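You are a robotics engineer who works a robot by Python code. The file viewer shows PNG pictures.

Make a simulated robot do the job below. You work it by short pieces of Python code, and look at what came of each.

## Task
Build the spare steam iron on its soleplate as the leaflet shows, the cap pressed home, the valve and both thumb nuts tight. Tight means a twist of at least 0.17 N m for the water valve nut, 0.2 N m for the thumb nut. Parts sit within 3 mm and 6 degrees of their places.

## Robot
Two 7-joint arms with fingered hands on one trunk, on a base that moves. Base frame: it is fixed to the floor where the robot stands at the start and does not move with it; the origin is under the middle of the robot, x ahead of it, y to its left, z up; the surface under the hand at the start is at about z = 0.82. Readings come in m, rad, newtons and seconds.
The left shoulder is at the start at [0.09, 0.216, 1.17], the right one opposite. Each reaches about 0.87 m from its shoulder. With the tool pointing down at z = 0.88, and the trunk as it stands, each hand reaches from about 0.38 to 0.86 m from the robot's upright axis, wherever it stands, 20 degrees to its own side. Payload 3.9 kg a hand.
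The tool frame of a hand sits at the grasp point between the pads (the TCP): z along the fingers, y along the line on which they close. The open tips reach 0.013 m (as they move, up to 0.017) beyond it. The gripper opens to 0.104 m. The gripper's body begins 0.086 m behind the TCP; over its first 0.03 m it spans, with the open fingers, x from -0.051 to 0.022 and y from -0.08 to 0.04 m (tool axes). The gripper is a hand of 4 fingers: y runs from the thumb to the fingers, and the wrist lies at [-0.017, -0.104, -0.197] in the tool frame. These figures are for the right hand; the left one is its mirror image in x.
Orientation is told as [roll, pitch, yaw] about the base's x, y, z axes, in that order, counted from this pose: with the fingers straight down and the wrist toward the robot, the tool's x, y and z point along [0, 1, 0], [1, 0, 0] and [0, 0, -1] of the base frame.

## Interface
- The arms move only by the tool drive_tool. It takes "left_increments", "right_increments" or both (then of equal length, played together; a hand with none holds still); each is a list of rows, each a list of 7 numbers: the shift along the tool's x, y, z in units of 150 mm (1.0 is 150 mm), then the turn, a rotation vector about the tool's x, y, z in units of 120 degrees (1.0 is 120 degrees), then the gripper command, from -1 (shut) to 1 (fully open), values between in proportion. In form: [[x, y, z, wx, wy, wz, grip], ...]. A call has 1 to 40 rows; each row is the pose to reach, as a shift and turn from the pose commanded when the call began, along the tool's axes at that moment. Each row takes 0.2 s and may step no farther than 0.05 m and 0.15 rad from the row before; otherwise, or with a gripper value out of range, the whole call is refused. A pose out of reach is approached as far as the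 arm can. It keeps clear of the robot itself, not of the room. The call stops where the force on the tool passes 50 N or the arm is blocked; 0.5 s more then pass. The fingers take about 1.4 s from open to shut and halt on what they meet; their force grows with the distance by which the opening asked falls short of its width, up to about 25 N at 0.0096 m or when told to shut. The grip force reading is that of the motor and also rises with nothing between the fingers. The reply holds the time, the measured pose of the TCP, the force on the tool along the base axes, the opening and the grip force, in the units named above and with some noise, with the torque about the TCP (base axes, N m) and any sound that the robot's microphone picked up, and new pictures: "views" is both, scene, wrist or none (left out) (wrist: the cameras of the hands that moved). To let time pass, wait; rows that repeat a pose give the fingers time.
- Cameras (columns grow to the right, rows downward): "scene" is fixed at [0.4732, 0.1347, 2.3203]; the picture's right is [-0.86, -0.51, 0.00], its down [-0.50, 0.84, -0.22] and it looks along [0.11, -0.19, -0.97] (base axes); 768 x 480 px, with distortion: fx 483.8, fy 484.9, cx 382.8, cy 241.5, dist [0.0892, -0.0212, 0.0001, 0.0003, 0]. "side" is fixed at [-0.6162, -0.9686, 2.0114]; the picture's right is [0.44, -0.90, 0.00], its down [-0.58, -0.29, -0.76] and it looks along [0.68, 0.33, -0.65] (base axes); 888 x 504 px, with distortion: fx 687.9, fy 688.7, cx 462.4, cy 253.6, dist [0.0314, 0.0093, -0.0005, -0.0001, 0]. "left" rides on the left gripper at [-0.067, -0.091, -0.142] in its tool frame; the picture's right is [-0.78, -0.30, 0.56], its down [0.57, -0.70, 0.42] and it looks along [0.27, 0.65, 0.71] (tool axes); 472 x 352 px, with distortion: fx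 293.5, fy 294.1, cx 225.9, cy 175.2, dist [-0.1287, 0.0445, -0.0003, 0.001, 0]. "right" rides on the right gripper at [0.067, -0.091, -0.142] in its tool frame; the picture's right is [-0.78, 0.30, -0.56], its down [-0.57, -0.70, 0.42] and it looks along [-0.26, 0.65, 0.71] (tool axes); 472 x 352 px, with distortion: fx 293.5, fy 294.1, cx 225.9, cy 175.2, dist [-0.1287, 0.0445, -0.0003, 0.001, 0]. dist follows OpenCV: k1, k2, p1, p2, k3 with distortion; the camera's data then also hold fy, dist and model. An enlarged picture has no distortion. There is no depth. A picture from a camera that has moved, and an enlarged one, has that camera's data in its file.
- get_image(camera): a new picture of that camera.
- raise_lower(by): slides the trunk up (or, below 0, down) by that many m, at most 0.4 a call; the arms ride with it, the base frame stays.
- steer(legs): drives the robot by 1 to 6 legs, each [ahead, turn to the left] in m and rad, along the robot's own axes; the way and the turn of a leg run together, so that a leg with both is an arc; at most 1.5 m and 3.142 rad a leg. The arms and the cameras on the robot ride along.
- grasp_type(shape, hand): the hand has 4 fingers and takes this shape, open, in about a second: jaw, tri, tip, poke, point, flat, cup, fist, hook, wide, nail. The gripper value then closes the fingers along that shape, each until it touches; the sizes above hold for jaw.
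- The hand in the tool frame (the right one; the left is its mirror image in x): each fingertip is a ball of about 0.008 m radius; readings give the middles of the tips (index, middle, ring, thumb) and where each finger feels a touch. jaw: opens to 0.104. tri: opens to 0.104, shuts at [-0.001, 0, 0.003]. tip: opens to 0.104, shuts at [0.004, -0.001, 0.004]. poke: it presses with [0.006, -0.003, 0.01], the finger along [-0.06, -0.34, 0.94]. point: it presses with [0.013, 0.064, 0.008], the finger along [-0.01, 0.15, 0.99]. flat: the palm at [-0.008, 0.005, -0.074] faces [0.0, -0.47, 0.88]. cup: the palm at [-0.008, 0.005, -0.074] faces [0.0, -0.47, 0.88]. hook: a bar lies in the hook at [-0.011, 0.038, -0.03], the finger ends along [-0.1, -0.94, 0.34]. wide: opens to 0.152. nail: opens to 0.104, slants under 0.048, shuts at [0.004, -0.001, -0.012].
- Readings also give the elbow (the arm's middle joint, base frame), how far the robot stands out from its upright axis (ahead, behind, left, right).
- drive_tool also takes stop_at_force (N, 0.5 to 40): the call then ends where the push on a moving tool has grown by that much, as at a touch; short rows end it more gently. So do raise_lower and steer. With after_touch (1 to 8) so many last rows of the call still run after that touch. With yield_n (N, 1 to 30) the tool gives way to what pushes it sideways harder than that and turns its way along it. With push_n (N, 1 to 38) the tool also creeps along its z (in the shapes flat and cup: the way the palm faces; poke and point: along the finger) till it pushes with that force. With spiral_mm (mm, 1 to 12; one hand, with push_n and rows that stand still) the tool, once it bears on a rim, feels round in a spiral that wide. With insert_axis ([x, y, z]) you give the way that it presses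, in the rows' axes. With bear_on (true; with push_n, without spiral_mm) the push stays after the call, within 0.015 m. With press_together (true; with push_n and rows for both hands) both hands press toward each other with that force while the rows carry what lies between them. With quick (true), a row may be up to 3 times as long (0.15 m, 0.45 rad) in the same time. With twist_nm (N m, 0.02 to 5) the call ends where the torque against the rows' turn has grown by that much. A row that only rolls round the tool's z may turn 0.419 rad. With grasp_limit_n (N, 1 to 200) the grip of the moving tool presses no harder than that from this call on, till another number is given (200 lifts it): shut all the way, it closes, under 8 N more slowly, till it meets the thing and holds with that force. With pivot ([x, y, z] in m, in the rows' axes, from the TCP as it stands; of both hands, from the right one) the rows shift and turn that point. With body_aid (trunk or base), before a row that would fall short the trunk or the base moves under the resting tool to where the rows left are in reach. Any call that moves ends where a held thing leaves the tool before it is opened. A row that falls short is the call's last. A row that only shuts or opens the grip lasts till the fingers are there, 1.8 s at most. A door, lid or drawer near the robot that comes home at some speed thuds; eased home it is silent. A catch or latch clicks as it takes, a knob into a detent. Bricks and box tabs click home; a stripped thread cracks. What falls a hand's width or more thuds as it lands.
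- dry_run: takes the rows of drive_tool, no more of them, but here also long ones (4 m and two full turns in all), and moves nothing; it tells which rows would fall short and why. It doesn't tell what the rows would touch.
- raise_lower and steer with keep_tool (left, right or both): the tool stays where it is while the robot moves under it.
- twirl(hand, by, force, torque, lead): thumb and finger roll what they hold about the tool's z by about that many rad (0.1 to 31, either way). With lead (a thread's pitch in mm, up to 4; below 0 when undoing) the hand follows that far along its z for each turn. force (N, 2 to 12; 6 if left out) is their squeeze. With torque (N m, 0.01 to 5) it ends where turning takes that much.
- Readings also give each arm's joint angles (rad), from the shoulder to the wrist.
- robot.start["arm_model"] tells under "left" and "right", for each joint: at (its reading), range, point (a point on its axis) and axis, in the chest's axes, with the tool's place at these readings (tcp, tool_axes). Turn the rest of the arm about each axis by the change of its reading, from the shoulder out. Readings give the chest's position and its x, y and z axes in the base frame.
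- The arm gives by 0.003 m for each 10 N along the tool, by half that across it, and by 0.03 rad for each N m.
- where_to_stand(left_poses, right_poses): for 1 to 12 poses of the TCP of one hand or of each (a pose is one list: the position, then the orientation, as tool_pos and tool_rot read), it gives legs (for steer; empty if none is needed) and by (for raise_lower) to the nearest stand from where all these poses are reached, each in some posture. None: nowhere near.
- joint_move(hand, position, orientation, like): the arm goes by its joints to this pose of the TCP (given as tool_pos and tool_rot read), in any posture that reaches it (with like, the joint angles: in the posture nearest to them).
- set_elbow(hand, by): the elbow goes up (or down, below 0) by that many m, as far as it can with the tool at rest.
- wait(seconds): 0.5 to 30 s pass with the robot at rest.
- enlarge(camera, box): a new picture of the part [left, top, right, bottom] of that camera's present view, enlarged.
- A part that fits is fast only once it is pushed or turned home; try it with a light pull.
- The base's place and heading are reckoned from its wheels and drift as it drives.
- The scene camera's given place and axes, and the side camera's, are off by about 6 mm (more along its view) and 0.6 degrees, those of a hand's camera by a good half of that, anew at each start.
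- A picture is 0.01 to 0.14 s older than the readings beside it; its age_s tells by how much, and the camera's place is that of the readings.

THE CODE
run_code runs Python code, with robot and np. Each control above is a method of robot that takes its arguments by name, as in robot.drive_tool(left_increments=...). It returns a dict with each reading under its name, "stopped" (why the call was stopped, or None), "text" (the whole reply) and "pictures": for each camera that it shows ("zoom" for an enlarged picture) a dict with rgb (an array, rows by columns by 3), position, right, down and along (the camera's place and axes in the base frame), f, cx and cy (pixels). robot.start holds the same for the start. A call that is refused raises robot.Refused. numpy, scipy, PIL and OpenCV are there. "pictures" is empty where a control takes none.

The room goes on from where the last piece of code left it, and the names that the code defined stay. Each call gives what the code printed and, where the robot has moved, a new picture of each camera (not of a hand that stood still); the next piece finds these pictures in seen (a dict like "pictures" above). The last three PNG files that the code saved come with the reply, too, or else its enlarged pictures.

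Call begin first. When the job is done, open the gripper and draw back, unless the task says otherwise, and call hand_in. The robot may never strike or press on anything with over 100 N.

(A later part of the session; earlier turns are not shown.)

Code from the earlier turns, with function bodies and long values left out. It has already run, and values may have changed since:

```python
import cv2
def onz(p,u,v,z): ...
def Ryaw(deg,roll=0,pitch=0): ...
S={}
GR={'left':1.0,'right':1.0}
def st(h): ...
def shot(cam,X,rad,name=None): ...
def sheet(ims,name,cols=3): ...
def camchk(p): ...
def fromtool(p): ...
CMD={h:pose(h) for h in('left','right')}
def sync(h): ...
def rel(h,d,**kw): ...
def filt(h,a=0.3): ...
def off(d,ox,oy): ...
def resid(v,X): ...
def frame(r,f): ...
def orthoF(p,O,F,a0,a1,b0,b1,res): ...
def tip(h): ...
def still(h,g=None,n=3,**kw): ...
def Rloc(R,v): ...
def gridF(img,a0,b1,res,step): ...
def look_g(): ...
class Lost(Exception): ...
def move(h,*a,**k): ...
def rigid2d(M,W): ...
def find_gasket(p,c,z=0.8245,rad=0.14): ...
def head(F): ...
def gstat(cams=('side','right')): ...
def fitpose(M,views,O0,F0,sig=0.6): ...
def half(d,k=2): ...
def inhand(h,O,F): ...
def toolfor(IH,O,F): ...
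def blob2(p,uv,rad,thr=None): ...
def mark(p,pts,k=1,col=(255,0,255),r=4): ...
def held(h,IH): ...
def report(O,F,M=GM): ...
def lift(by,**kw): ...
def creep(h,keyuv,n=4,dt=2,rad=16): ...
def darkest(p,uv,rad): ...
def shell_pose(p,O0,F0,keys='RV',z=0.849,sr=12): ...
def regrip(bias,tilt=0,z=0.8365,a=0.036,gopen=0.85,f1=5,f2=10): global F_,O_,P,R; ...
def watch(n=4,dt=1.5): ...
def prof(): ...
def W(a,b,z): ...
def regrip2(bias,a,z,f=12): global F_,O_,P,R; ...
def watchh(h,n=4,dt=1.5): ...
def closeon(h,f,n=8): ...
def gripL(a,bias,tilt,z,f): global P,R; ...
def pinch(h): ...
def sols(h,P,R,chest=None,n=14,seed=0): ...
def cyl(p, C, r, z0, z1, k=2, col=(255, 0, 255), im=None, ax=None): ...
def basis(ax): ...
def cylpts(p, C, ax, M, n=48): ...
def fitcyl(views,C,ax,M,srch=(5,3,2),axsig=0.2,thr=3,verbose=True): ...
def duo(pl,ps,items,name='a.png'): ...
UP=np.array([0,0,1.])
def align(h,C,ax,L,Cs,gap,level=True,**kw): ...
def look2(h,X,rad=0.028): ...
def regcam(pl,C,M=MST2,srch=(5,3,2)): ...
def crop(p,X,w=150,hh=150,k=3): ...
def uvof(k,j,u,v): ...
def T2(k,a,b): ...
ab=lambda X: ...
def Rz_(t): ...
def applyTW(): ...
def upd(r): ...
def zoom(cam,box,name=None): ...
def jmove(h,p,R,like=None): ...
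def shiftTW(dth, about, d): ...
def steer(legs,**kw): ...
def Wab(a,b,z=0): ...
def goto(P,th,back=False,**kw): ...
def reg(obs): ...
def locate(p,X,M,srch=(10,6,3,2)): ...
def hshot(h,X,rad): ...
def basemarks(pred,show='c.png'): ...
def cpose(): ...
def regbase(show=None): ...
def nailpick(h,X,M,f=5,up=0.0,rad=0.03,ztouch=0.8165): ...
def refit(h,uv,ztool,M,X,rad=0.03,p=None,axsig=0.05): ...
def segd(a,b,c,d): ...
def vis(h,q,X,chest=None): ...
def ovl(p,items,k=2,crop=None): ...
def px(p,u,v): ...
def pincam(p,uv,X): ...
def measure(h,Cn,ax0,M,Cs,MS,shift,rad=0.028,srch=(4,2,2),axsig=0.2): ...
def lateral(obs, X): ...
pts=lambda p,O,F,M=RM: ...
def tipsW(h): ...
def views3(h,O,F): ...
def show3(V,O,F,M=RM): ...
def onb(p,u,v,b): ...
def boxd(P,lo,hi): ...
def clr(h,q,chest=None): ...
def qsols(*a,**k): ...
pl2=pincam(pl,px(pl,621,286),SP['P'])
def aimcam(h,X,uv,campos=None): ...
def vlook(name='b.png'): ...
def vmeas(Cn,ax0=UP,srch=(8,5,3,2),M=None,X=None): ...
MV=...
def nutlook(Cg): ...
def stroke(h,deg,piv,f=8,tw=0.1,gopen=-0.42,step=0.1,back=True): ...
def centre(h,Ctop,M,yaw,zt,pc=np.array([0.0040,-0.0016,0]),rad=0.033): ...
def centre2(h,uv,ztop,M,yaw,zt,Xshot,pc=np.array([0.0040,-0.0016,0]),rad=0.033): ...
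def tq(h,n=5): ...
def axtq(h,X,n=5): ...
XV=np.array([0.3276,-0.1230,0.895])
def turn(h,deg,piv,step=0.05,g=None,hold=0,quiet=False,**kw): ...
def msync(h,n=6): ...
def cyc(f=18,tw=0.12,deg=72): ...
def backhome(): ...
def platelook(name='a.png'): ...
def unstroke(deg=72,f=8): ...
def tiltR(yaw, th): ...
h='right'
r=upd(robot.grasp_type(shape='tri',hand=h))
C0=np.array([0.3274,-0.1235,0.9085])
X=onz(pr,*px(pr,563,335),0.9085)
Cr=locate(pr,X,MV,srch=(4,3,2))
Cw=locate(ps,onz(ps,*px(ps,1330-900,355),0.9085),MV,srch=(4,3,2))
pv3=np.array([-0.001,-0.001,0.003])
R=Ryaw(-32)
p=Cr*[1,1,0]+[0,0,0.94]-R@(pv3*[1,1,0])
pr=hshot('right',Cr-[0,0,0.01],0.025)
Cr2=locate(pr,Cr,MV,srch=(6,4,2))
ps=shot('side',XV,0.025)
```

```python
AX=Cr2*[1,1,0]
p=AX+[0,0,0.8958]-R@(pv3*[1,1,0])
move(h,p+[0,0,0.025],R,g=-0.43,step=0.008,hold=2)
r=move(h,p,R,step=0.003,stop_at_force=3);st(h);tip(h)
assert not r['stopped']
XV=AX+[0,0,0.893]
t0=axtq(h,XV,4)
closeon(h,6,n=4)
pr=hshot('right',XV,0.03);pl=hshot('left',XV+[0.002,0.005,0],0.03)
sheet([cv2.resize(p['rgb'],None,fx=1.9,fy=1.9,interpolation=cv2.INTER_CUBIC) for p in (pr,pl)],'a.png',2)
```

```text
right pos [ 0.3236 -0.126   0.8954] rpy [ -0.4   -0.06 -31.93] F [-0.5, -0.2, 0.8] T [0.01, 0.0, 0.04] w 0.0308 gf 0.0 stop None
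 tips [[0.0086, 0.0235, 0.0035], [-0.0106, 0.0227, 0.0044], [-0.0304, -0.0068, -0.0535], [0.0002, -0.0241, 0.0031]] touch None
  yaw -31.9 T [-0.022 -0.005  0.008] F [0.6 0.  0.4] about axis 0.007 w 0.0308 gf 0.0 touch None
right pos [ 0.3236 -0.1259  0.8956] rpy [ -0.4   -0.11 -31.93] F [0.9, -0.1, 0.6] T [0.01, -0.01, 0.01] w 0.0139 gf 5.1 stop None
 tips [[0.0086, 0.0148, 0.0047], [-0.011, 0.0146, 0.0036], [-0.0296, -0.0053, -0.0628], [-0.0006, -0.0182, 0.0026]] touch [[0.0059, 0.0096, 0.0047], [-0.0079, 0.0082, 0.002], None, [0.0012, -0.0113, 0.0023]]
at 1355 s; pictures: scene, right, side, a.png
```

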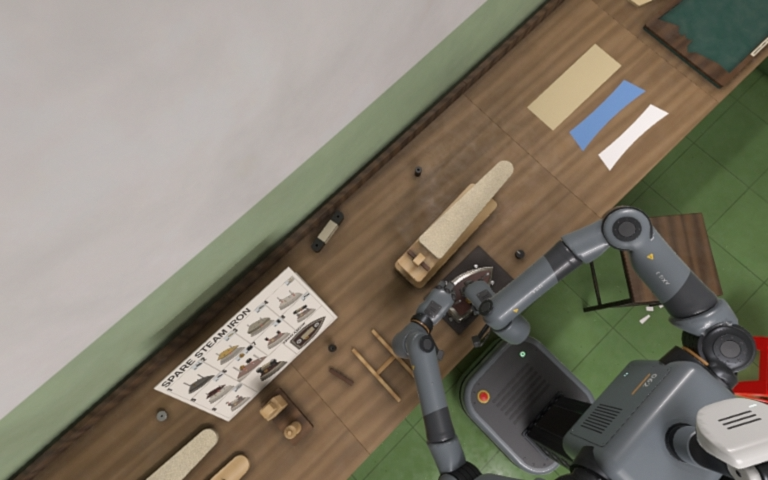

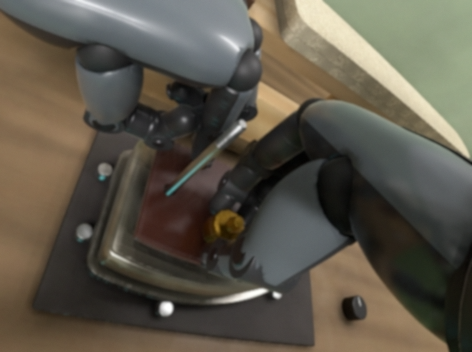

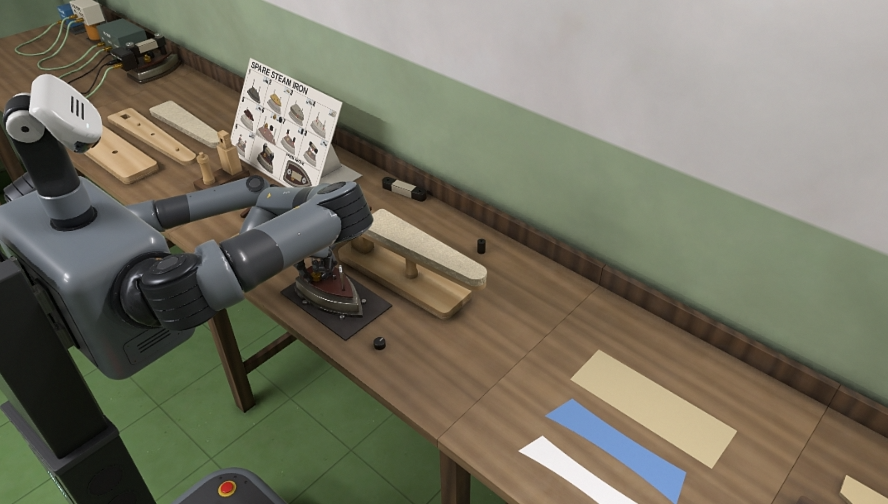

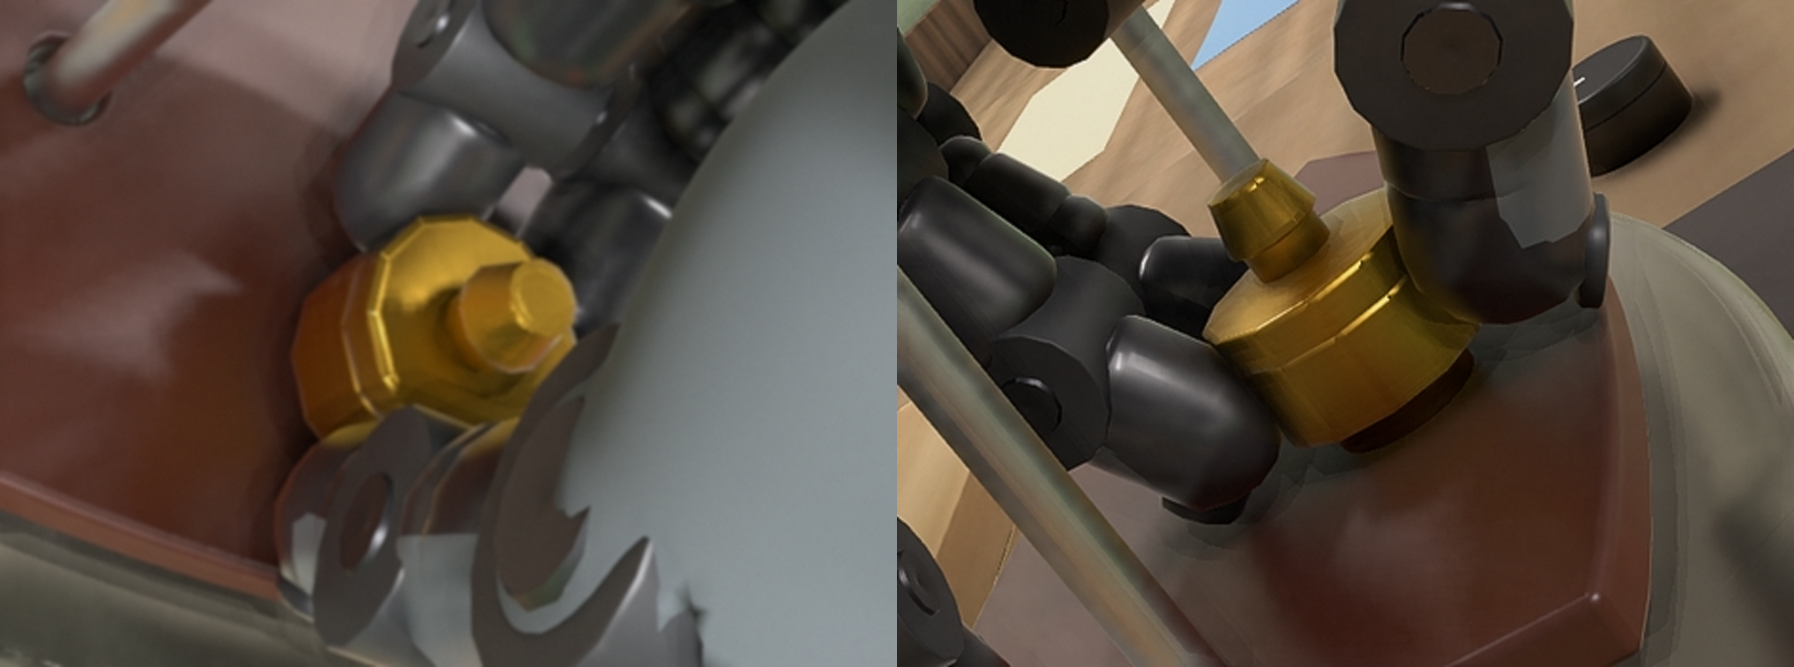

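```python
def guard(h,wmin=0.008,fmax=8):
    F=np.array(S[h+'_ft_force'])
    if S[h+'_grip_width']<wmin or np.linalg.norm(F)>fmax: raise Exception('guard w=%s F=%s'%(S[h+'_grip_width'],F))
pv3=np.array([-0.001,-0.0003,0.003])
still(h,g=-1,n=4,grasp_limit_n=14);st(h);tip(h);guard(h)
axtq(h,XV,3)
for i in range(4):
    r=turn(h,8,pv3,step=0.03,twist_nm=0.15,quiet=True)
    t=axtq(h,XV,4);print('   left',S['left_ft_force'],np.array(S['left_tool_pos']),r.get('left_still pressing with'));guard(h)
    if r['stopped'] or t>0.17:break
def pl2():
    p1=hshot('left',Wab(0.01,0,0.885),0.045);p2=shot('side',np.array([0.335,-0.13,0.885]),0.04)
    sheet([cv2.resize(p1['rgb'],None,fx=1.9,fy=1.9,interpolation=cv2.INTER_CUBIC)[:660,:890],cv2.resize(p2['rgb'],None,fx=1.31,fy=1.31,interpolation=cv2.INTER_CUBIC)[:660,140:1030]],'a.png',2)
pl2()
```

```text
right pos [ 0.3236 -0.1259  0.8952] rpy [ -0.4   -0.11 -31.93] F [-0.2, 0.1, 0.2] T [-0.03, -0.03, 0.01] w 0.0132 gf 9.9 stop None
 tips [[0.0082, 0.014, 0.0041], [-0.0113, 0.013, 0.0047], [-0.0301, -0.0038, -0.0641], [-0.001, -0.0168, 0.0029]] touch [[0.0065, 0.0085, 0.004], [-0.0077, 0.0078, 0.0022], None, [-0.0004, -0.0109, 0.002]]
  yaw -31.9 T [ 0.003 -0.023  0.01 ] F [-0.  -0.2 -0.1] about axis 0.010 w 0.0131 gf 9.9 touch [[0.0059, 0.0086, 0.0041], [-0.008, 0.0079, 0.0023], None, [0.0, -0.0112, 0.0029]]
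  yaw -39.7 T [0.002 0.    0.03 ] F [-1.6 -2.1  0.2] about axis 0.034 w 0.0119 gf 14.3 touch [[0.0063, 0.0088, 0.0036], [-0.0083, 0.0083, 0.0025], None, [0.0015, -0.0107, 0.0019]]
   left [0.5, 2.2, 7.2] [ 0.3847 -0.1188  0.8882] 8
  yaw -48.1 T [-0.06  -0.062  0.022] F [ 1.3 -4.2  1.7] about axis 0.012 w 0.0 gf 14.2 touch [[0.0059, 0.0067, 0.0033], [-0.0079, 0.0046, 0.0054], None, [-0.004, -0.0131, 0.0028]]
   left [-1.9, -0.3, 8.8] [ 0.3852 -0.1199  0.888 ] 8
Traceback (most recent call last):
  File "code197", line 9, in <module>
    t=axtq(h,XV,4);print('   left',S['left_ft_force'],np.array(S['left_tool_pos']),r.get('left_still pressing with'));guard(h)
                                                                                                                      ~~~~~^^^
  File "code197", line 3, in guard
    if S[h+'_grip_width']<wmin or np.linalg.norm(F)>fmax: raise Exception('guard w=%s F=%s'%(S[h+'_grip_width'],F))
                                                          ^^^^^^^^^^^^^^^^^^^^^^^^^^^^^^^^^^^^^^^^^^^^^^^^^^^^^^^^^
Exception: guard w=0.0 F=[ 3.1 -4.9  0.1]
at 1365 s; pictures: scene, right, side
```

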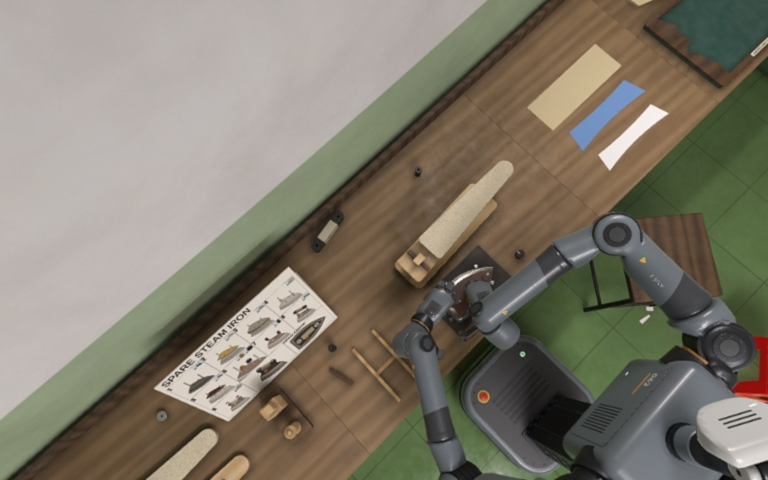

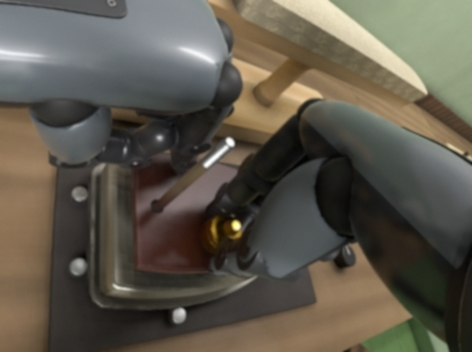

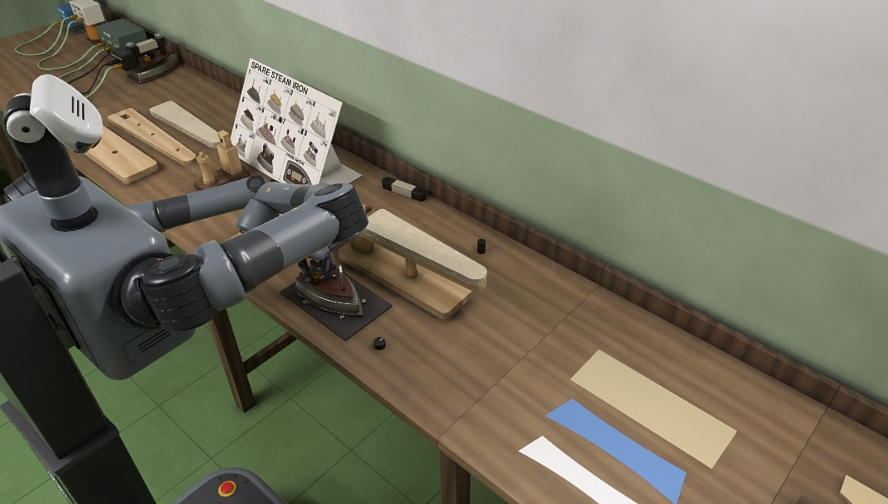

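```python
st(h);tip(h)
pr=hshot('right',XV,0.03);pl=hshot('left',XV+[0.002,0.005,0],0.03)
sheet([cv2.resize(p['rgb'],None,fx=1.9,fy=1.9,interpolation=cv2.INTER_CUBIC) for p in (pr,pl)],'a.png',2)
```

```text
right pos [ 0.3275 -0.128   0.8955] rpy [ -0.11  -0.34 -48.09] F [3.1, -4.9, 0.1] T [-0.04, -0.04, 0.01] w 0.0 gf 14.2 stop None
 tips [[0.0074, 0.0118, 0.0058], [-0.0109, 0.0096, 0.0049], [-0.0302, -0.0047, -0.0649], [-0.0052, -0.0178, 0.0044]] touch [[0.0059, 0.0067, 0.0033], [-0.0079, 0.0046, 0.0054], None, [-0.004, -0.0131, 0.0028]]
at 1365 s; pictures: a.png
```

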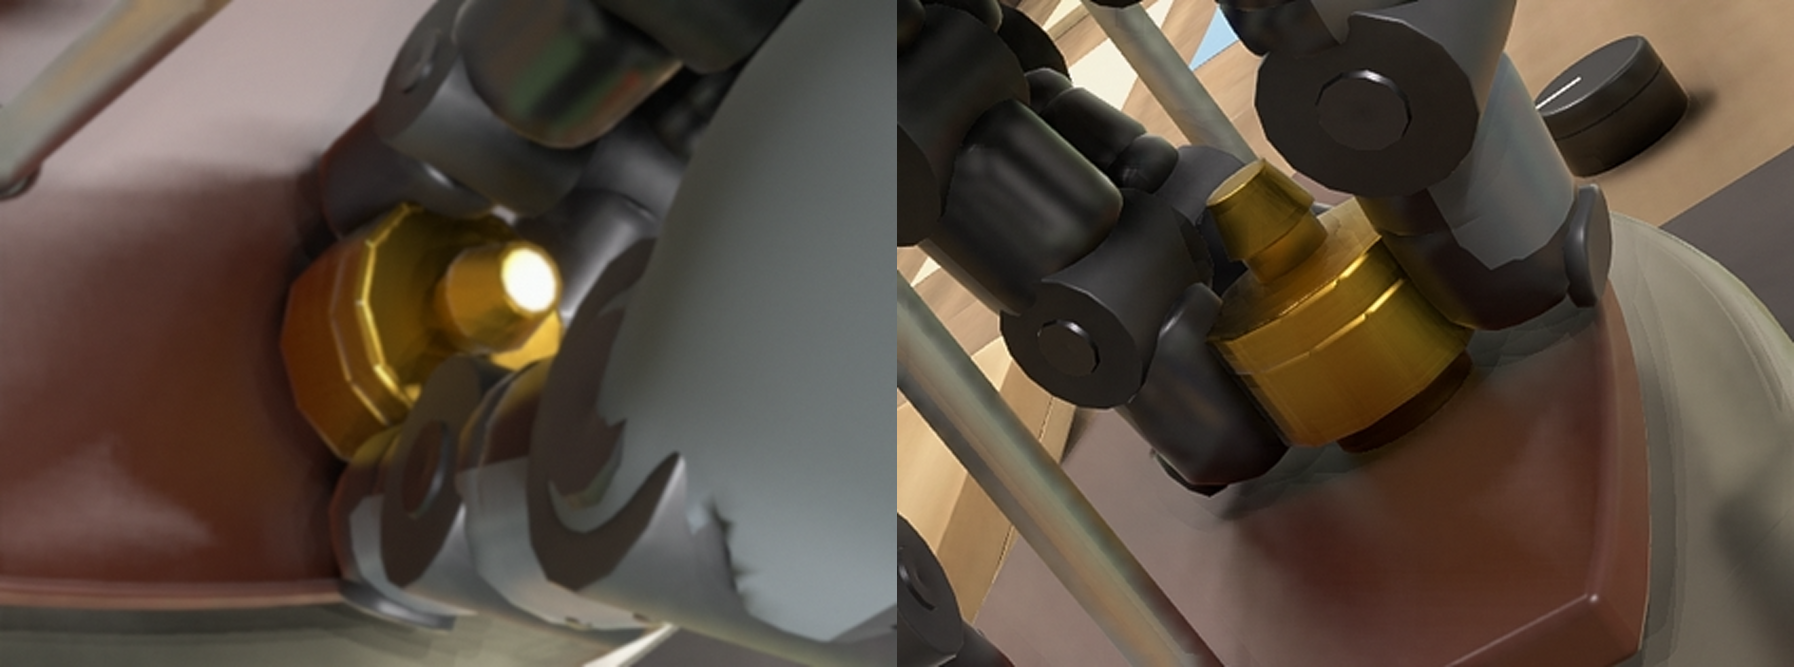

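```python
still(h,g=-0.43,n=5);st(h);tip(h);filt(h,0.3)
R=Ryaw(-30);p=AX+[0,0,0.8958]-R@(pv3*[1,1,0])
move(h,p,R,step=0.003,astep=0.1);st(h)
pr=hshot('right',XV,0.03);Cr3=locate(pr,AX+[0,0,0.9085],MV,srch=(4,3,2));print(Cr3,'in tool',R.T@(Cr3-CMD[h][0]))
gw=lambda w:-1+2*w/0.104
for w in (0.020,0.016,0.012,0.009):
    still(h,g=gw(w),n=3,grasp_limit_n=200);print(w,S[h+'_grip_width'],S[h+'_finger_force'],S[h+'_ft_force'],S.get(h+'_touch'))
    if S[h+'_finger_force']>12:break
tip(h)
pl=hshot('left',XV+[0.002,0.005,0],0.03)
sheet([ovl(pr,[(Cr3,UP,MV)],2,(890,660)),cv2.resize(pl['rgb'],None,fx=1.9,fy=1.9,interpolation=cv2.INTER_CUBIC)[:660,:890]],'a.png',2)
```

```text
right pos [ 0.328  -0.1281  0.8958] rpy [  0.06  -0.69 -48.03] F [0.1, -0.5, -0.3] T [-0.01, -0.01, 0.0] w 0.0297 gf 0.0 stop None
 tips [[0.0094, 0.0231, 0.0036], [-0.0112, 0.0227, 0.0039], [-0.0295, -0.0062, -0.0537], [0.0002, -0.0239, 0.003]] touch None
right pos [ 0.3251 -0.1249  0.8959] rpy [ -0.29   0.06 -29.87] F [0.1, 0.6, -0.3] T [-0.01, -0.01, 0.0] w 0.0297 gf 0.0 stop None
[ 0.3255 -0.1285  0.9085] in tool [-0.0017  0.0009 -0.0127]
0.02 0.0197 2.7 [-0.1, 0.4, -0.4] [[0.0043, 0.012, 0.0023], [-0.0069, 0.0112, 0.0014], None, [0.0, -0.0094, 0.0015]]
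0.016 0.0188 8.3 [0.8, 1.4, 1.1] [[0.0037, 0.0122, 0.0023], [-0.0089, 0.0113, 0.0009], None, [-0.0005, -0.0105, 0.0009]]
0.012 0.0167 11.1 [-0.3, 1.4, -0.2] [[0.0049, 0.0126, 0.0031], [-0.0084, 0.0114, 0.0013], None, [-0.0003, -0.0098, 0.0007]]
0.009 0.0142 15.5 [0.0, 2.8, 0.9] [[0.0046, 0.0116, 0.003], [-0.0079, 0.0099, 0.0026], None, [-0.0001, -0.0088, 0.0013]]
 tips [[0.0085, 0.0144, 0.003], [-0.0113, 0.0136, 0.003], [-0.0294, -0.0034, -0.0635], [0.0002, -0.0144, 0.0013]] touch [[0.0046, 0.0116, 0.003], [-0.0079, 0.0099, 0.0026], None, [-0.0001, -0.0088, 0.0013]]
at 1374 s; pictures: scene, right, side, a.png
```

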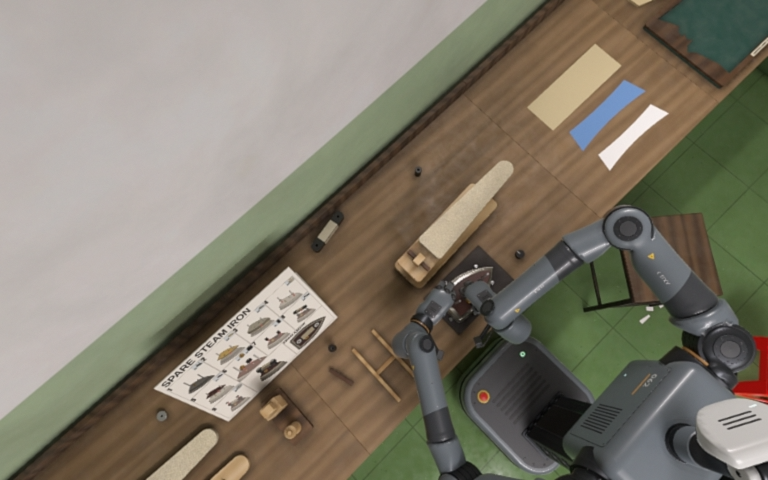

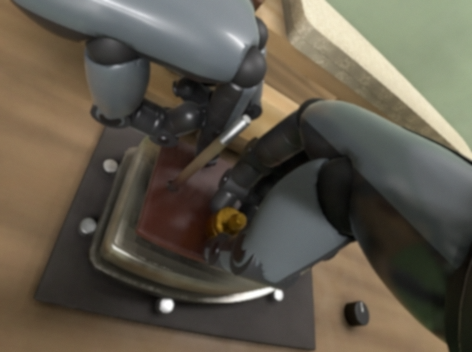

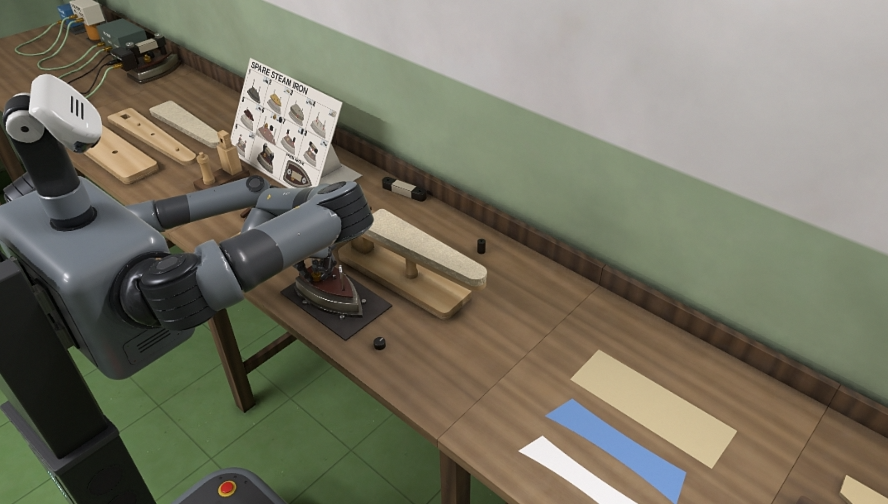

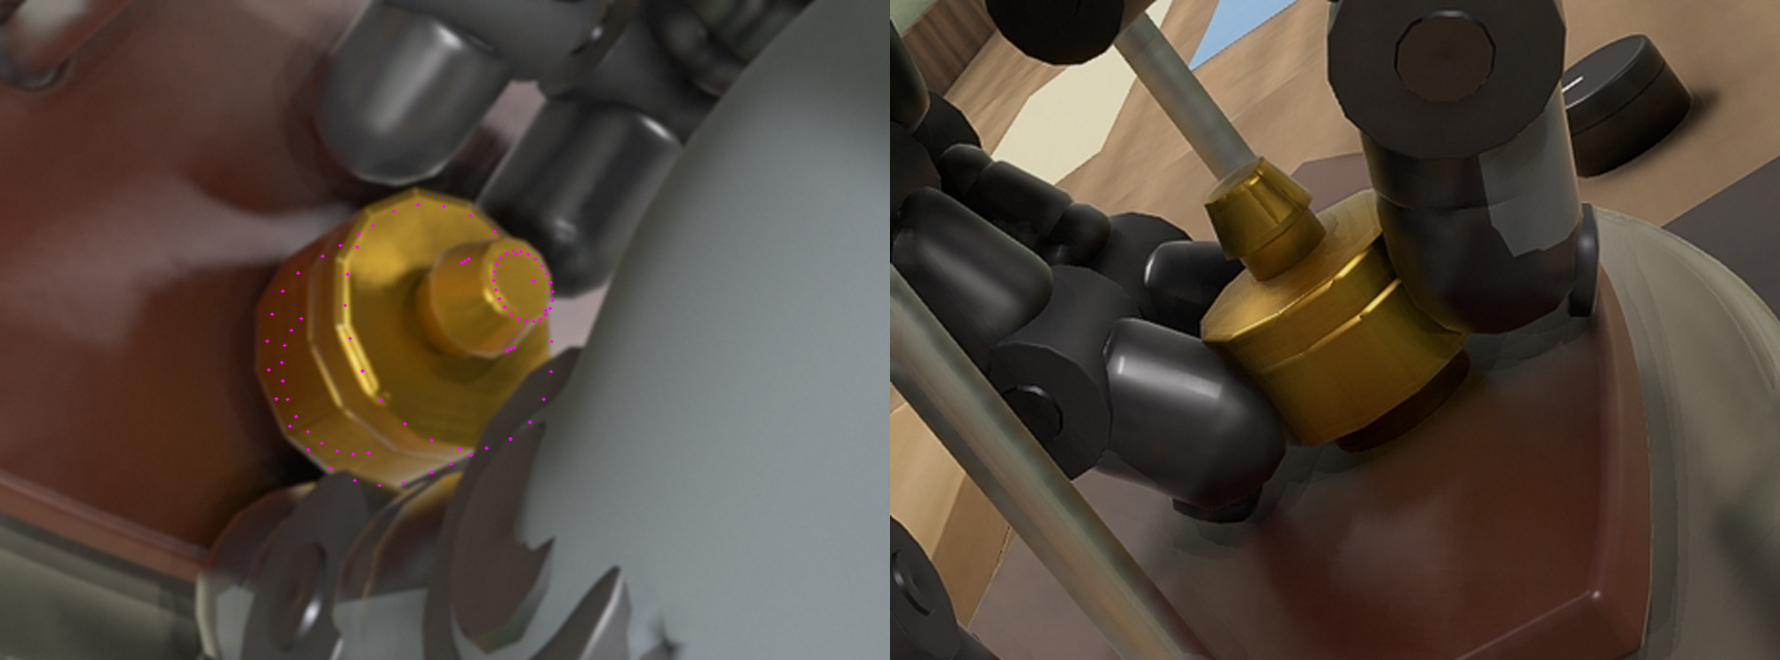

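```python
pv3=np.array([-0.001,0.0008,0.003])
axtq(h,XV,3)
for i in range(4):
    r=turn(h,8,pv3,step=0.03,twist_nm=0.15,quiet=True)
    t=axtq(h,XV,4);print('   left',S['left_ft_force'],np.array(S['left_tool_pos']),r.get('left_still pressing with'));guard(h)
    if r['stopped'] or t>0.17:break
pl2()
```

```text
yaw -30.0 T [-0.023 -0.04   0.01 ] F [-0.7  1.5  0.1] about axis 0.010 w 0.0148 gf 15.5 touch [[0.0052, 0.0117, 0.0028], [-0.0078, 0.0099, 0.0014], None, [0.0001, -0.0093, 0.0011]]
  yaw -37.9 T [ 0.002 -0.022  0.022] F [ 0.4 -0.8 -0.2] about axis 0.022 w 0.0125 gf 4.4 touch [None, None, None, [0.0038, -0.0221, 0.0144]]
   left [-0.2, 0.1, 9.8] [ 0.3844 -0.1189  0.8874] 8
  yaw -45.9 T [ 0.005 -0.025  0.01 ] F [ 1.8  0.6 -0.6] about axis 0.009 w 0.0107 gf 3.5 touch None
   left [0.4, -0.5, 7.5] [ 0.3842 -0.119   0.8876] 8
  yaw -53.9 T [-0.022 -0.022  0.005] F [ 1.5 -0.8  0.3] about axis 0.003 w 0.0118 gf 3.2 touch None
   left [0.3, -0.2, 7.4] [ 0.3843 -0.119   0.8876] 8
  yaw -62.0 T [-0.002 -0.01  -0.   ] F [ 1.5 -1.   0.3] about axis -0.002 w 0.0118 gf 3.0 touch [None, None, None, [0.0037, -0.0232, 0.0139]]
   left [-0.4, -0.6, 8.9] [ 0.3842 -0.119   0.8876] 8
Traceback (most recent call last):
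  File "code200", line 7, in <module>
    pl2()
    ~~~^^
TypeError: 'dict' object is not callable
at 1390 s; pictures: scene, right, side
```

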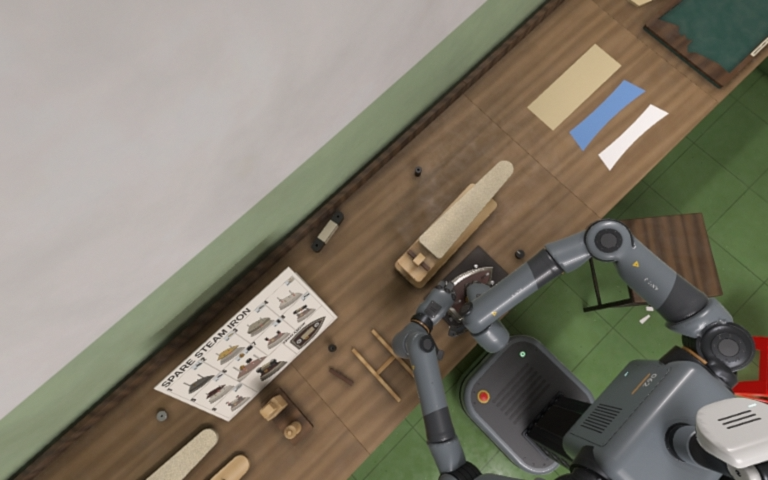

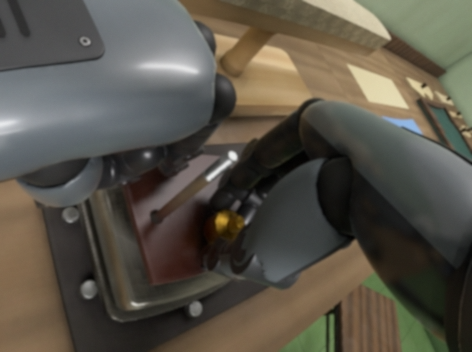

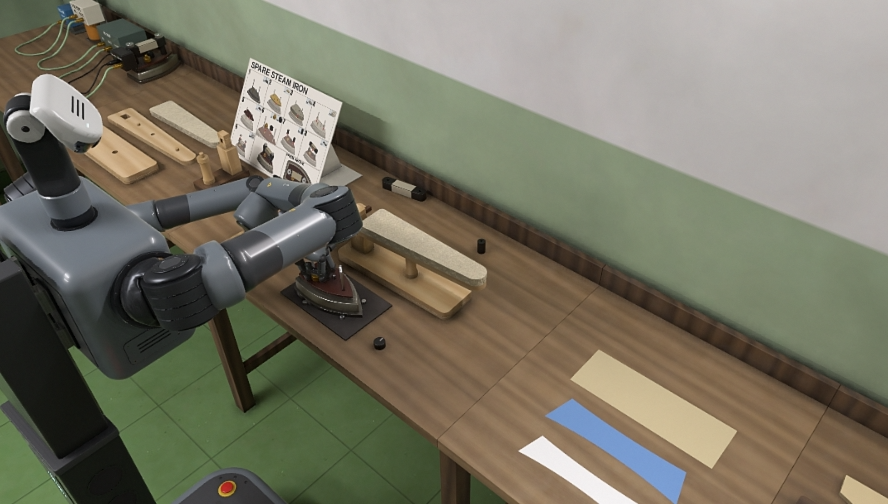

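```python
def look2(X=None,rad=0.03):
    X=XV if X is None else X
    pr=hshot('right',X,rad);pl=hshot('left',X+[0.002,0.005,0],rad)
    sheet([cv2.resize(p['rgb'],None,fx=1.9,fy=1.9,interpolation=cv2.INTER_CUBIC) for p in (pr,pl)],'a.png',2)
st(h);tip(h);look2(rad=0.04)
```

```text
right pos [ 0.3261 -0.1266  0.8954] rpy [ -0.23   0.   -62.01] F [1.4, -1.8, 0.4] T [0.01, -0.02, 0.02] w 0.0118 gf 3.0 stop None
 tips [[0.0081, 0.0169, 0.0056], [-0.0109, 0.0155, 0.0052], [-0.0298, -0.0064, -0.06], [-0.0012, -0.0194, 0.0044]] touch [None, None, None, [0.0037, -0.0232, 0.0139]]
at 1390 s; pictures: a.png
```

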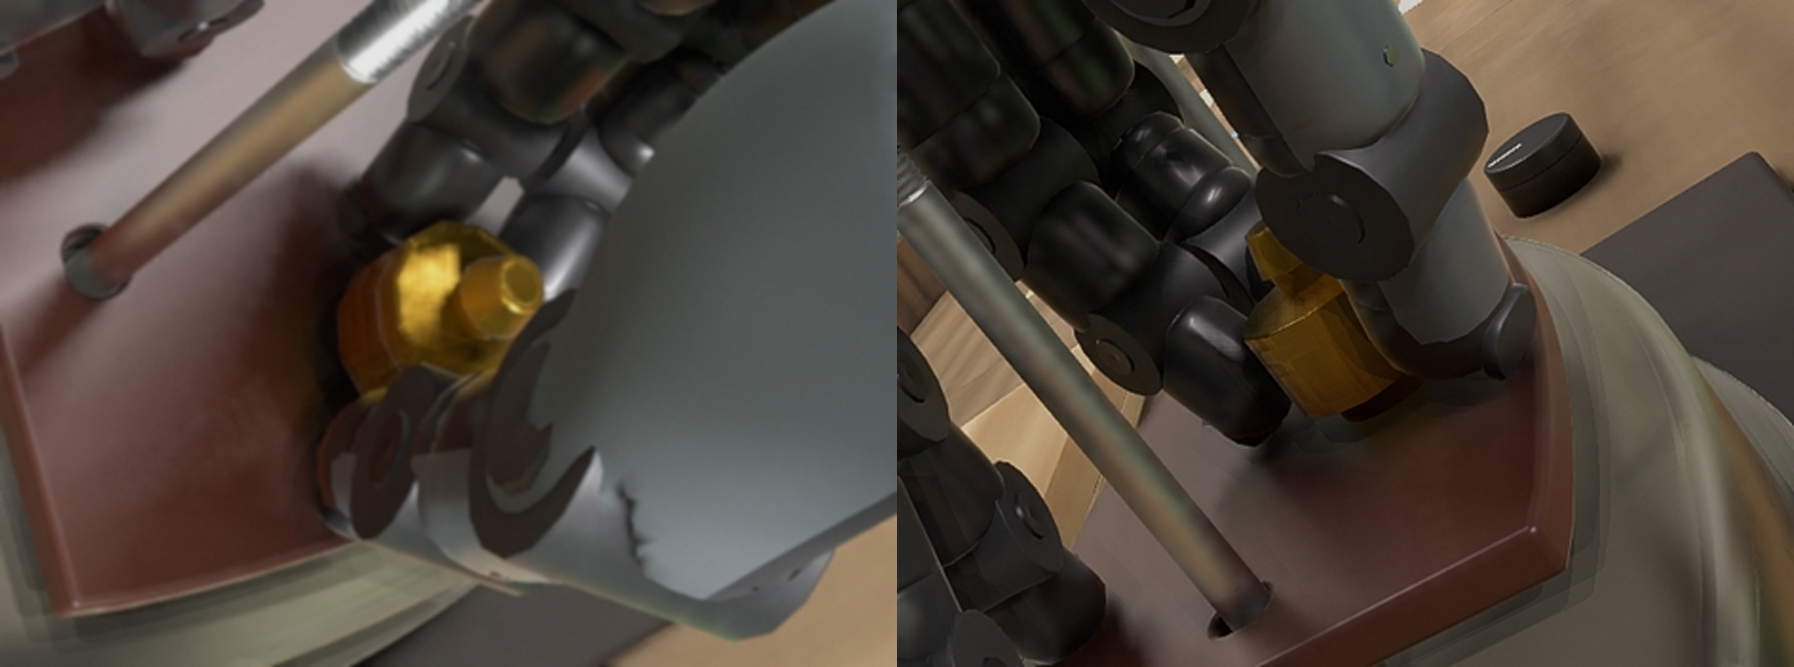

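```python
still(h,g=-0.43,n=5);st(h);tip(h);filt(h,0.3)
R=Ryaw(-30);p=AX+[0,0,0.8970]-R@(pv3*[1,1,0])
move(h,p,R,step=0.003,astep=0.1);st(h)
d=CMD['left'][1].T@np.array([0,0,-0.0003])/0.15
r=upd(robot.drive_tool(left_increments=[[*map(float,d),0,0,0,-1]]*3));print(r.get('left_still pressing with'),r.get('left_mean force'));st('left')
for w in (0.020,0.016,0.012,0.009):
    still(h,g=gw(w),n=3);print(w,S[h+'_grip_width'],S[h+'_finger_force'],S[h+'_ft_force'],S.get(h+'_touch'))
    if S[h+'_finger_force']>12:break
tip(h)
r=turn(h,8,pv3,step=0.03,twist_nm=0.15,quiet=True);axtq(h,XV,3);tip(h);st('left')
look2()
```

```text
right pos [ 0.3238 -0.1252  0.8973] rpy [ -0.23   0.11 -62.01] F [0.2, -0.3, 0.3] T [0.0, -0.02, -0.03] w 0.0302 gf 0.0 stop None
 tips [[0.0094, 0.0231, 0.0041], [-0.011, 0.0215, 0.0032], [-0.0297, -0.0064, -0.0544], [-0.0005, -0.0241, 0.003]] touch None
right pos [ 0.322  -0.1261  0.8974] rpy [ -0.06   0.06 -29.87] F [-0.4, -0.3, -0.4] T [0.01, 0.0, -0.04] w 0.0302 gf 0.1 stop None
None [-0.07, 0.41, 8.38]
left pos [ 0.3841 -0.1192  0.8875] rpy [  0.4  -36.33 -95.42] F [0.1, 0.7, 9.2] T [0.0, 0.09, -0.01] w 0.0 gf 0.0 stop None
0.02 0.0213 3.6 [1.2, 0.2, 0.7] None
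0.016 0.0171 3.8 [0.1, -0.3, 1.5] None
0.012 0.017 13.3 [0.7, 0.0, 0.0] None
 tips [[0.0084, 0.0177, 0.0036], [-0.0105, 0.0172, 0.0037], [-0.0296, -0.0062, -0.0597], [0.0004, -0.0165, 0.0029]] touch None
  yaw -37.7 T [ 0.02  -0.003  0.023] F [0.4 1.5 0.4] about axis 0.022 w 0.0171 gf 14.0 touch None
 tips [[0.0084, 0.0177, 0.0036], [-0.0105, 0.0172, 0.0037], [-0.0304, -0.0044, -0.0639], [-0.0009, -0.0176, 0.003]] touch None
left pos [ 0.3842 -0.1191  0.8875] rpy [  0.4  -36.33 -95.42] F [0.1, -0.6, 9.6] T [-0.01, 0.08, 0.0] w 0.0 gf 0.1 stop None
at 1401 s; pictures: scene, right, side, a.png
```

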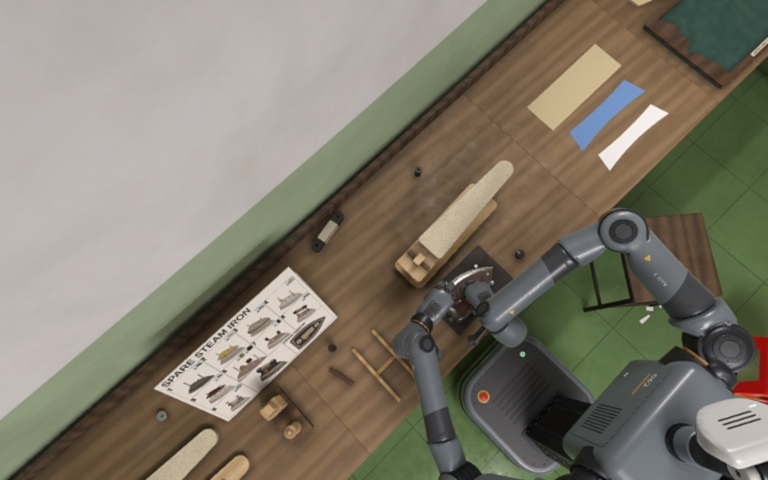

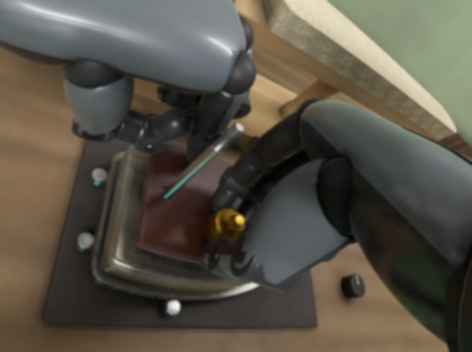

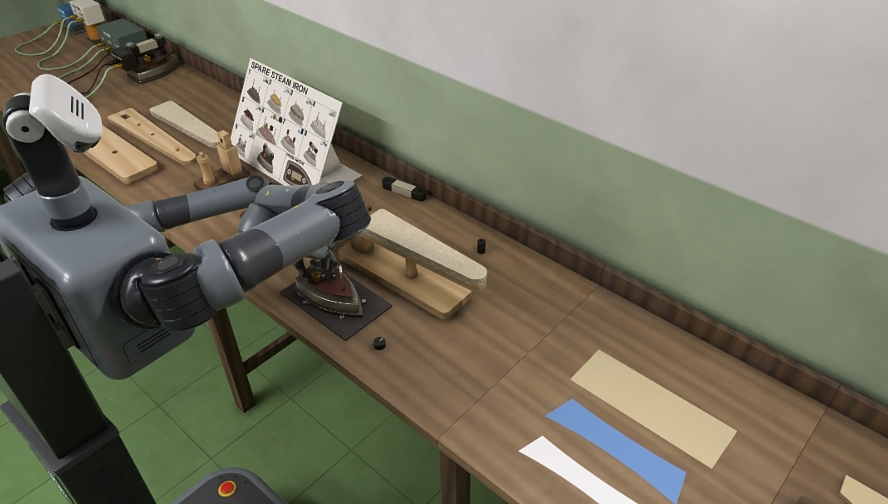

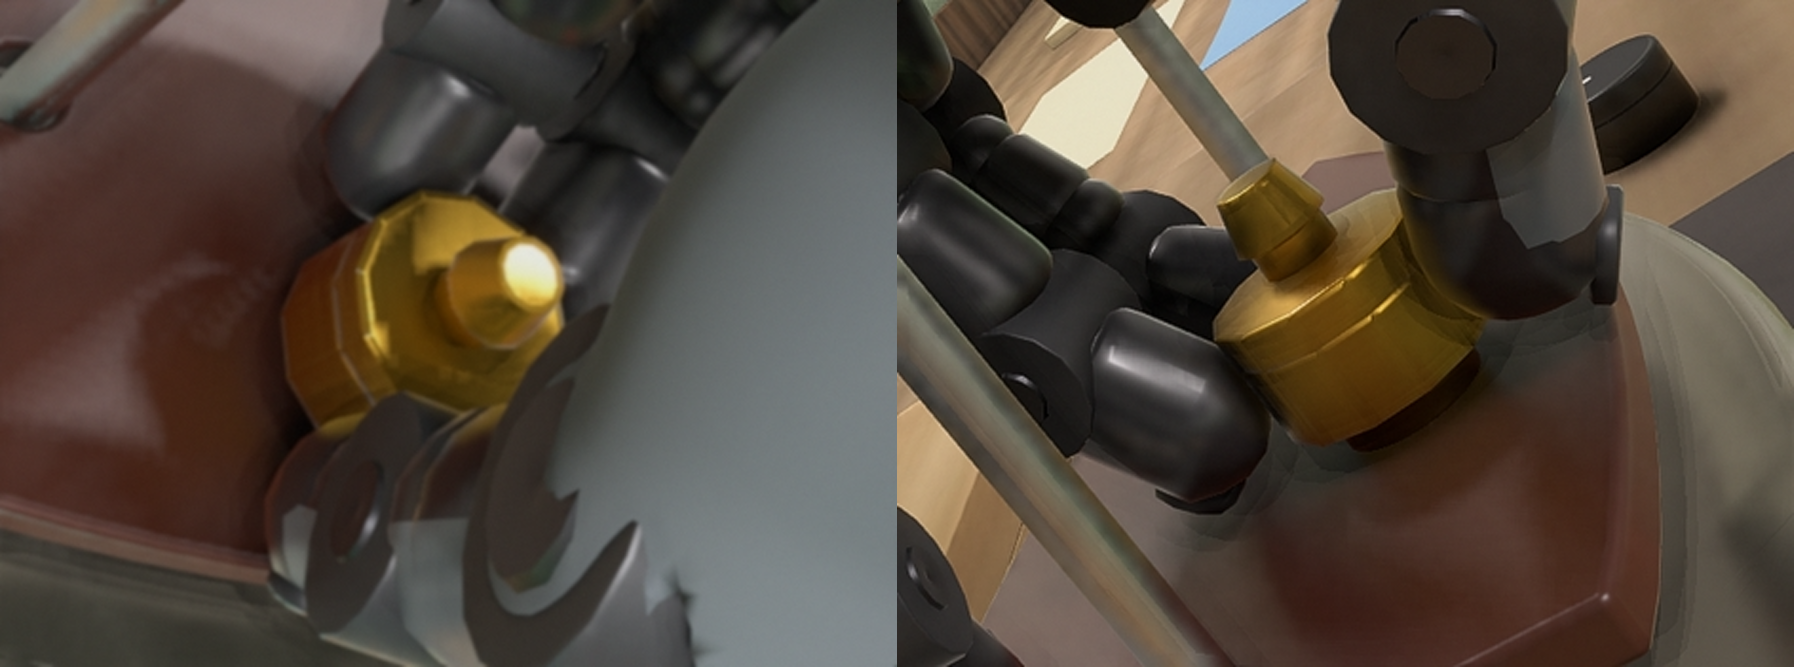

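```python
still(h,g=-0.43,n=4);filt(h,0.3)
R=Ryaw(-30);p=AX+[0,0,0.8968]-R@(pv3*[1,1,0])
move(h,p,R,step=0.003,astep=0.1);st(h)
still(h,g=-1,n=5,grasp_limit_n=12);st(h);tip(h)
for i in range(3):
    still(h,n=2);print(S[h+'_grip_width'],S[h+'_finger_force'],S[h+'_ft_force'],S.get(h+'_touch'))
guard(h)
r=turn(h,8,pv3,step=0.03,twist_nm=0.15,quiet=True);axtq(h,XV,3);tip(h);st('left')
look2()
```

```text
right pos [ 0.3247 -0.1257  0.8963] rpy [ -0.11   0.   -30.16] F [-1.2, 0.0, -0.2] T [-0.03, -0.01, -0.01] w 0.0272 gf 0.1 stop None
right pos [ 0.3291 -0.128   0.8981] rpy [  0.06  -0.34 -30.27] F [5.8, -1.7, 5.2] T [0.0, -0.01, -0.02] w 0.0 gf 12.0 stop None
 tips [[0.0076, 0.012, 0.0061], [-0.0109, 0.0116, 0.0064], [-0.0299, -0.0072, -0.0582], [-0.0026, -0.0224, 0.0056]] touch None
0.0 12.2 [6.0, -2.3, 3.4] None
0.0 12.1 [6.1, -2.1, 2.4] None
0.0 12.7 [5.2, -1.4, 2.4] None
Traceback (most recent call last):
  File "code203", line 7, in <module>
    guard(h)
    ~~~~~^^^
  File "code197", line 3, in guard
    if S[h+'_grip_width']<wmin or np.linalg.norm(F)>fmax: raise Exception('guard w=%s F=%s'%(S[h+'_grip_width'],F))
                                                          ^^^^^^^^^^^^^^^^^^^^^^^^^^^^^^^^^^^^^^^^^^^^^^^^^^^^^^^^^
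Exception: guard w=0.0 F=[ 5.2 -1.4  2.4]
at 1408 s; pictures: scene, right, side
```

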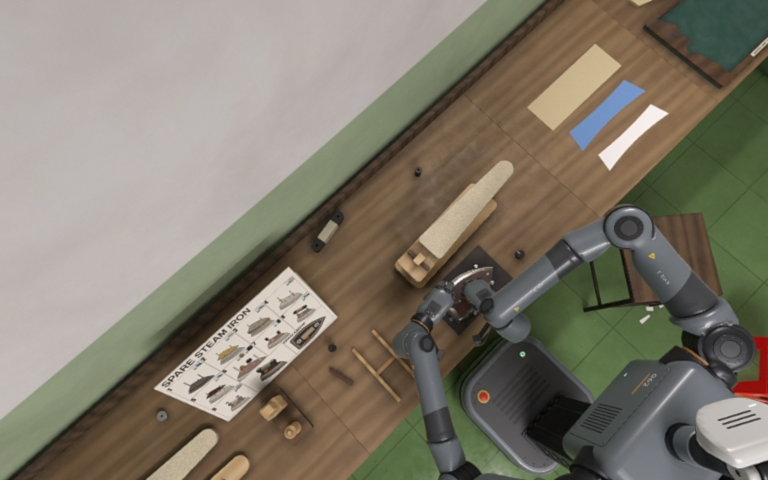

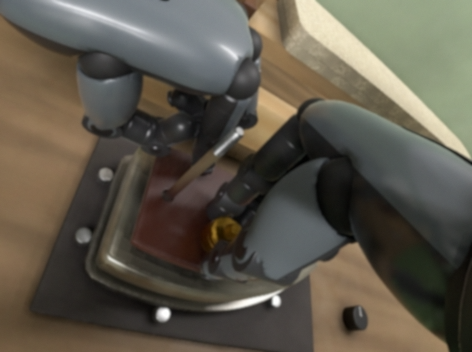

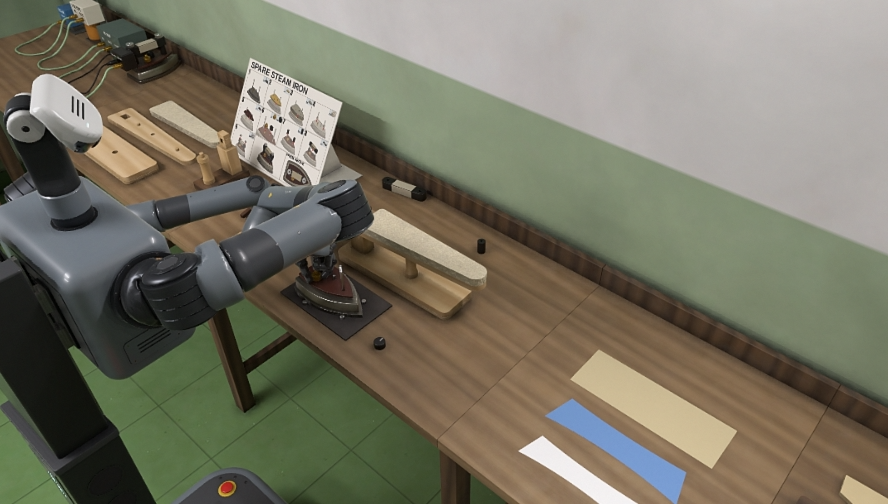

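```python
look2()
r=still(h,n=2);print(r['text'])
r=still(h,g=-0.35,n=5);st(h);tip(h);print(r['text'])
```

```text
time: 1408.0
left_tool_pos: [0.3852, -0.1269, 0.8872]
left_tool_rot: [0.005, -0.633, -1.674]
left_ft_force: [0.4, 0.9, 8.2]
left_mean force: [-0.23, 0.67, 9.75]
left_torque: [0.01, 0.06, -0.01]
left_grip_width: 0.0
left_finger_force: 0.0
left_shape: poke
left_fingertips: [[-0.0068, 0.002, 0.0041], [0.0107, -0.0033, -0.0452], [0.0305, -0.0069, -0.0539], [-0.0063, -0.0047, -0.0394]]
left_touch: [[-0.0069, -0.0005, 0.0077], -, -, -]
left_joint angles: [0.358, 0.613, -0.487, 1.663, 1.822, -0.923, -1.201]
left_elbow: [0.1534, 0.2975, 1.0283]
right_tool_pos: [0.3311, -0.1365, 0.8978]
right_tool_rot: [0.0, -0.006, -0.538]
right_ft_force: [6.6, -2.6, 2.2]
right_mean force: [5.74, -2.35, 2.34]
right_torque: [0.0, -0.04, 0.0]
right_grip_width: 0.0
right_finger_force: 11.7
right_shape: tri
right_fingertips: [[0.0076, 0.012, 0.0061], [-0.0109, 0.0116, 0.0064], [-0.03, -0.0049, -0.0637], [-0.0038, -0.0216, 0.0048]]
right_joint angles: [1.604, 0.602, -1.759, 1.808, -2.225, 1.304, -1.126]
right_elbow: [0.1519, -0.3702, 1.2834]
right joints allow a turn about the tool's z of: [4.887, -3.142]
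trunk travel left (down, up): [-0.696, 0.244]
robot x, y, heading: [-0.1359, -0.0105, -0.272]
stands out: [0.58, 0.238, 0.449, 0.338]
chest position: [-0.137, -0.0091, 1.2436]
chest axes: [[0.9638, -0.2667, 0.0001], [0.2667, 0.9638, 0.0], [-0.0001, 0.0, 1.0]]
right pos [ 0.3297 -0.1283  0.898 ] rpy [  0.    -0.34 -30.16] F [-0.5, -0.1, 0.4] T [0.02, 0.03, -0.02] w 0.0337 gf 0.1 stop None
 tips [[0.0091, 0.0253, 0.0037], [-0.0113, 0.0244, 0.0038], [-0.029, -0.0069, -0.054], [-0.0003, -0.0258, 0.0027]] touch None
time: 1410.8
left_tool_pos: [0.385, -0.1267, 0.8872]
left_tool_rot: [0.007, -0.634, -1.676]
left_ft_force: [1.2, 0.5, 8.4]
left_mean force: [0.13, 0.35, 8.68]
left_torque: [-0.04, 0.02, 0.0]
left_grip_width: 0.0
left_finger_force: 0.1
left_shape: poke
left_fingertips: [[-0.0068, 0.002, 0.0041], [0.0107, -0.0033, -0.0452], [0.0305, -0.0069, -0.0539], [-0.0063, -0.0047, -0.0394]]
left_touch: [[-0.0067, -0.0006, 0.0085], -, -, -]
left_joint angles: [0.358, 0.613, -0.487, 1.663, 1.822, -0.923, -1.201]
left_elbow: [0.1534, 0.2975, 1.0283]
right_tool_pos: [0.331, -0.1367, 0.898]
right_tool_rot: [0.0, -0.006, -0.536]
right_ft_force: [-0.5, -0.1, 0.4]
right_mean force: [0.1, -0.56, -0.67]
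right_torque: [0.02, 0.03, -0.02]
right_grip_width: 0.0337
right_finger_force: 0.1
right_shape: tri
right_fingertips: [[0.0091, 0.0253, 0.0037], [-0.0113, 0.0244, 0.0038], [-0.029, -0.0069, -0.054], [-0.0003, -0.0258, 0.0027]]
right_joint angles: [1.604, 0.604, -1.759, 1.808, -2.225, 1.302, -1.126]
right_elbow: [0.1519, -0.3702, 1.2834]
right joints allow a turn about the tool's z of: [4.887, -3.142]
trunk travel left (down, up): [-0.696, 0.244]
robot x, y, heading: [-0.1359, -0.0105, -0.272]
stands out: [0.58, 0.238, 0.449, 0.338]
chest position: [-0.1377, -0.0088, 1.2436]
chest axes: [[0.9638, -0.2666, 0.0008], [0.2666, 0.9638, -0.0001], [-0.0007, 0.0003, 1.0]]
at 1411 s; pictures: scene, right, side, a.png
```

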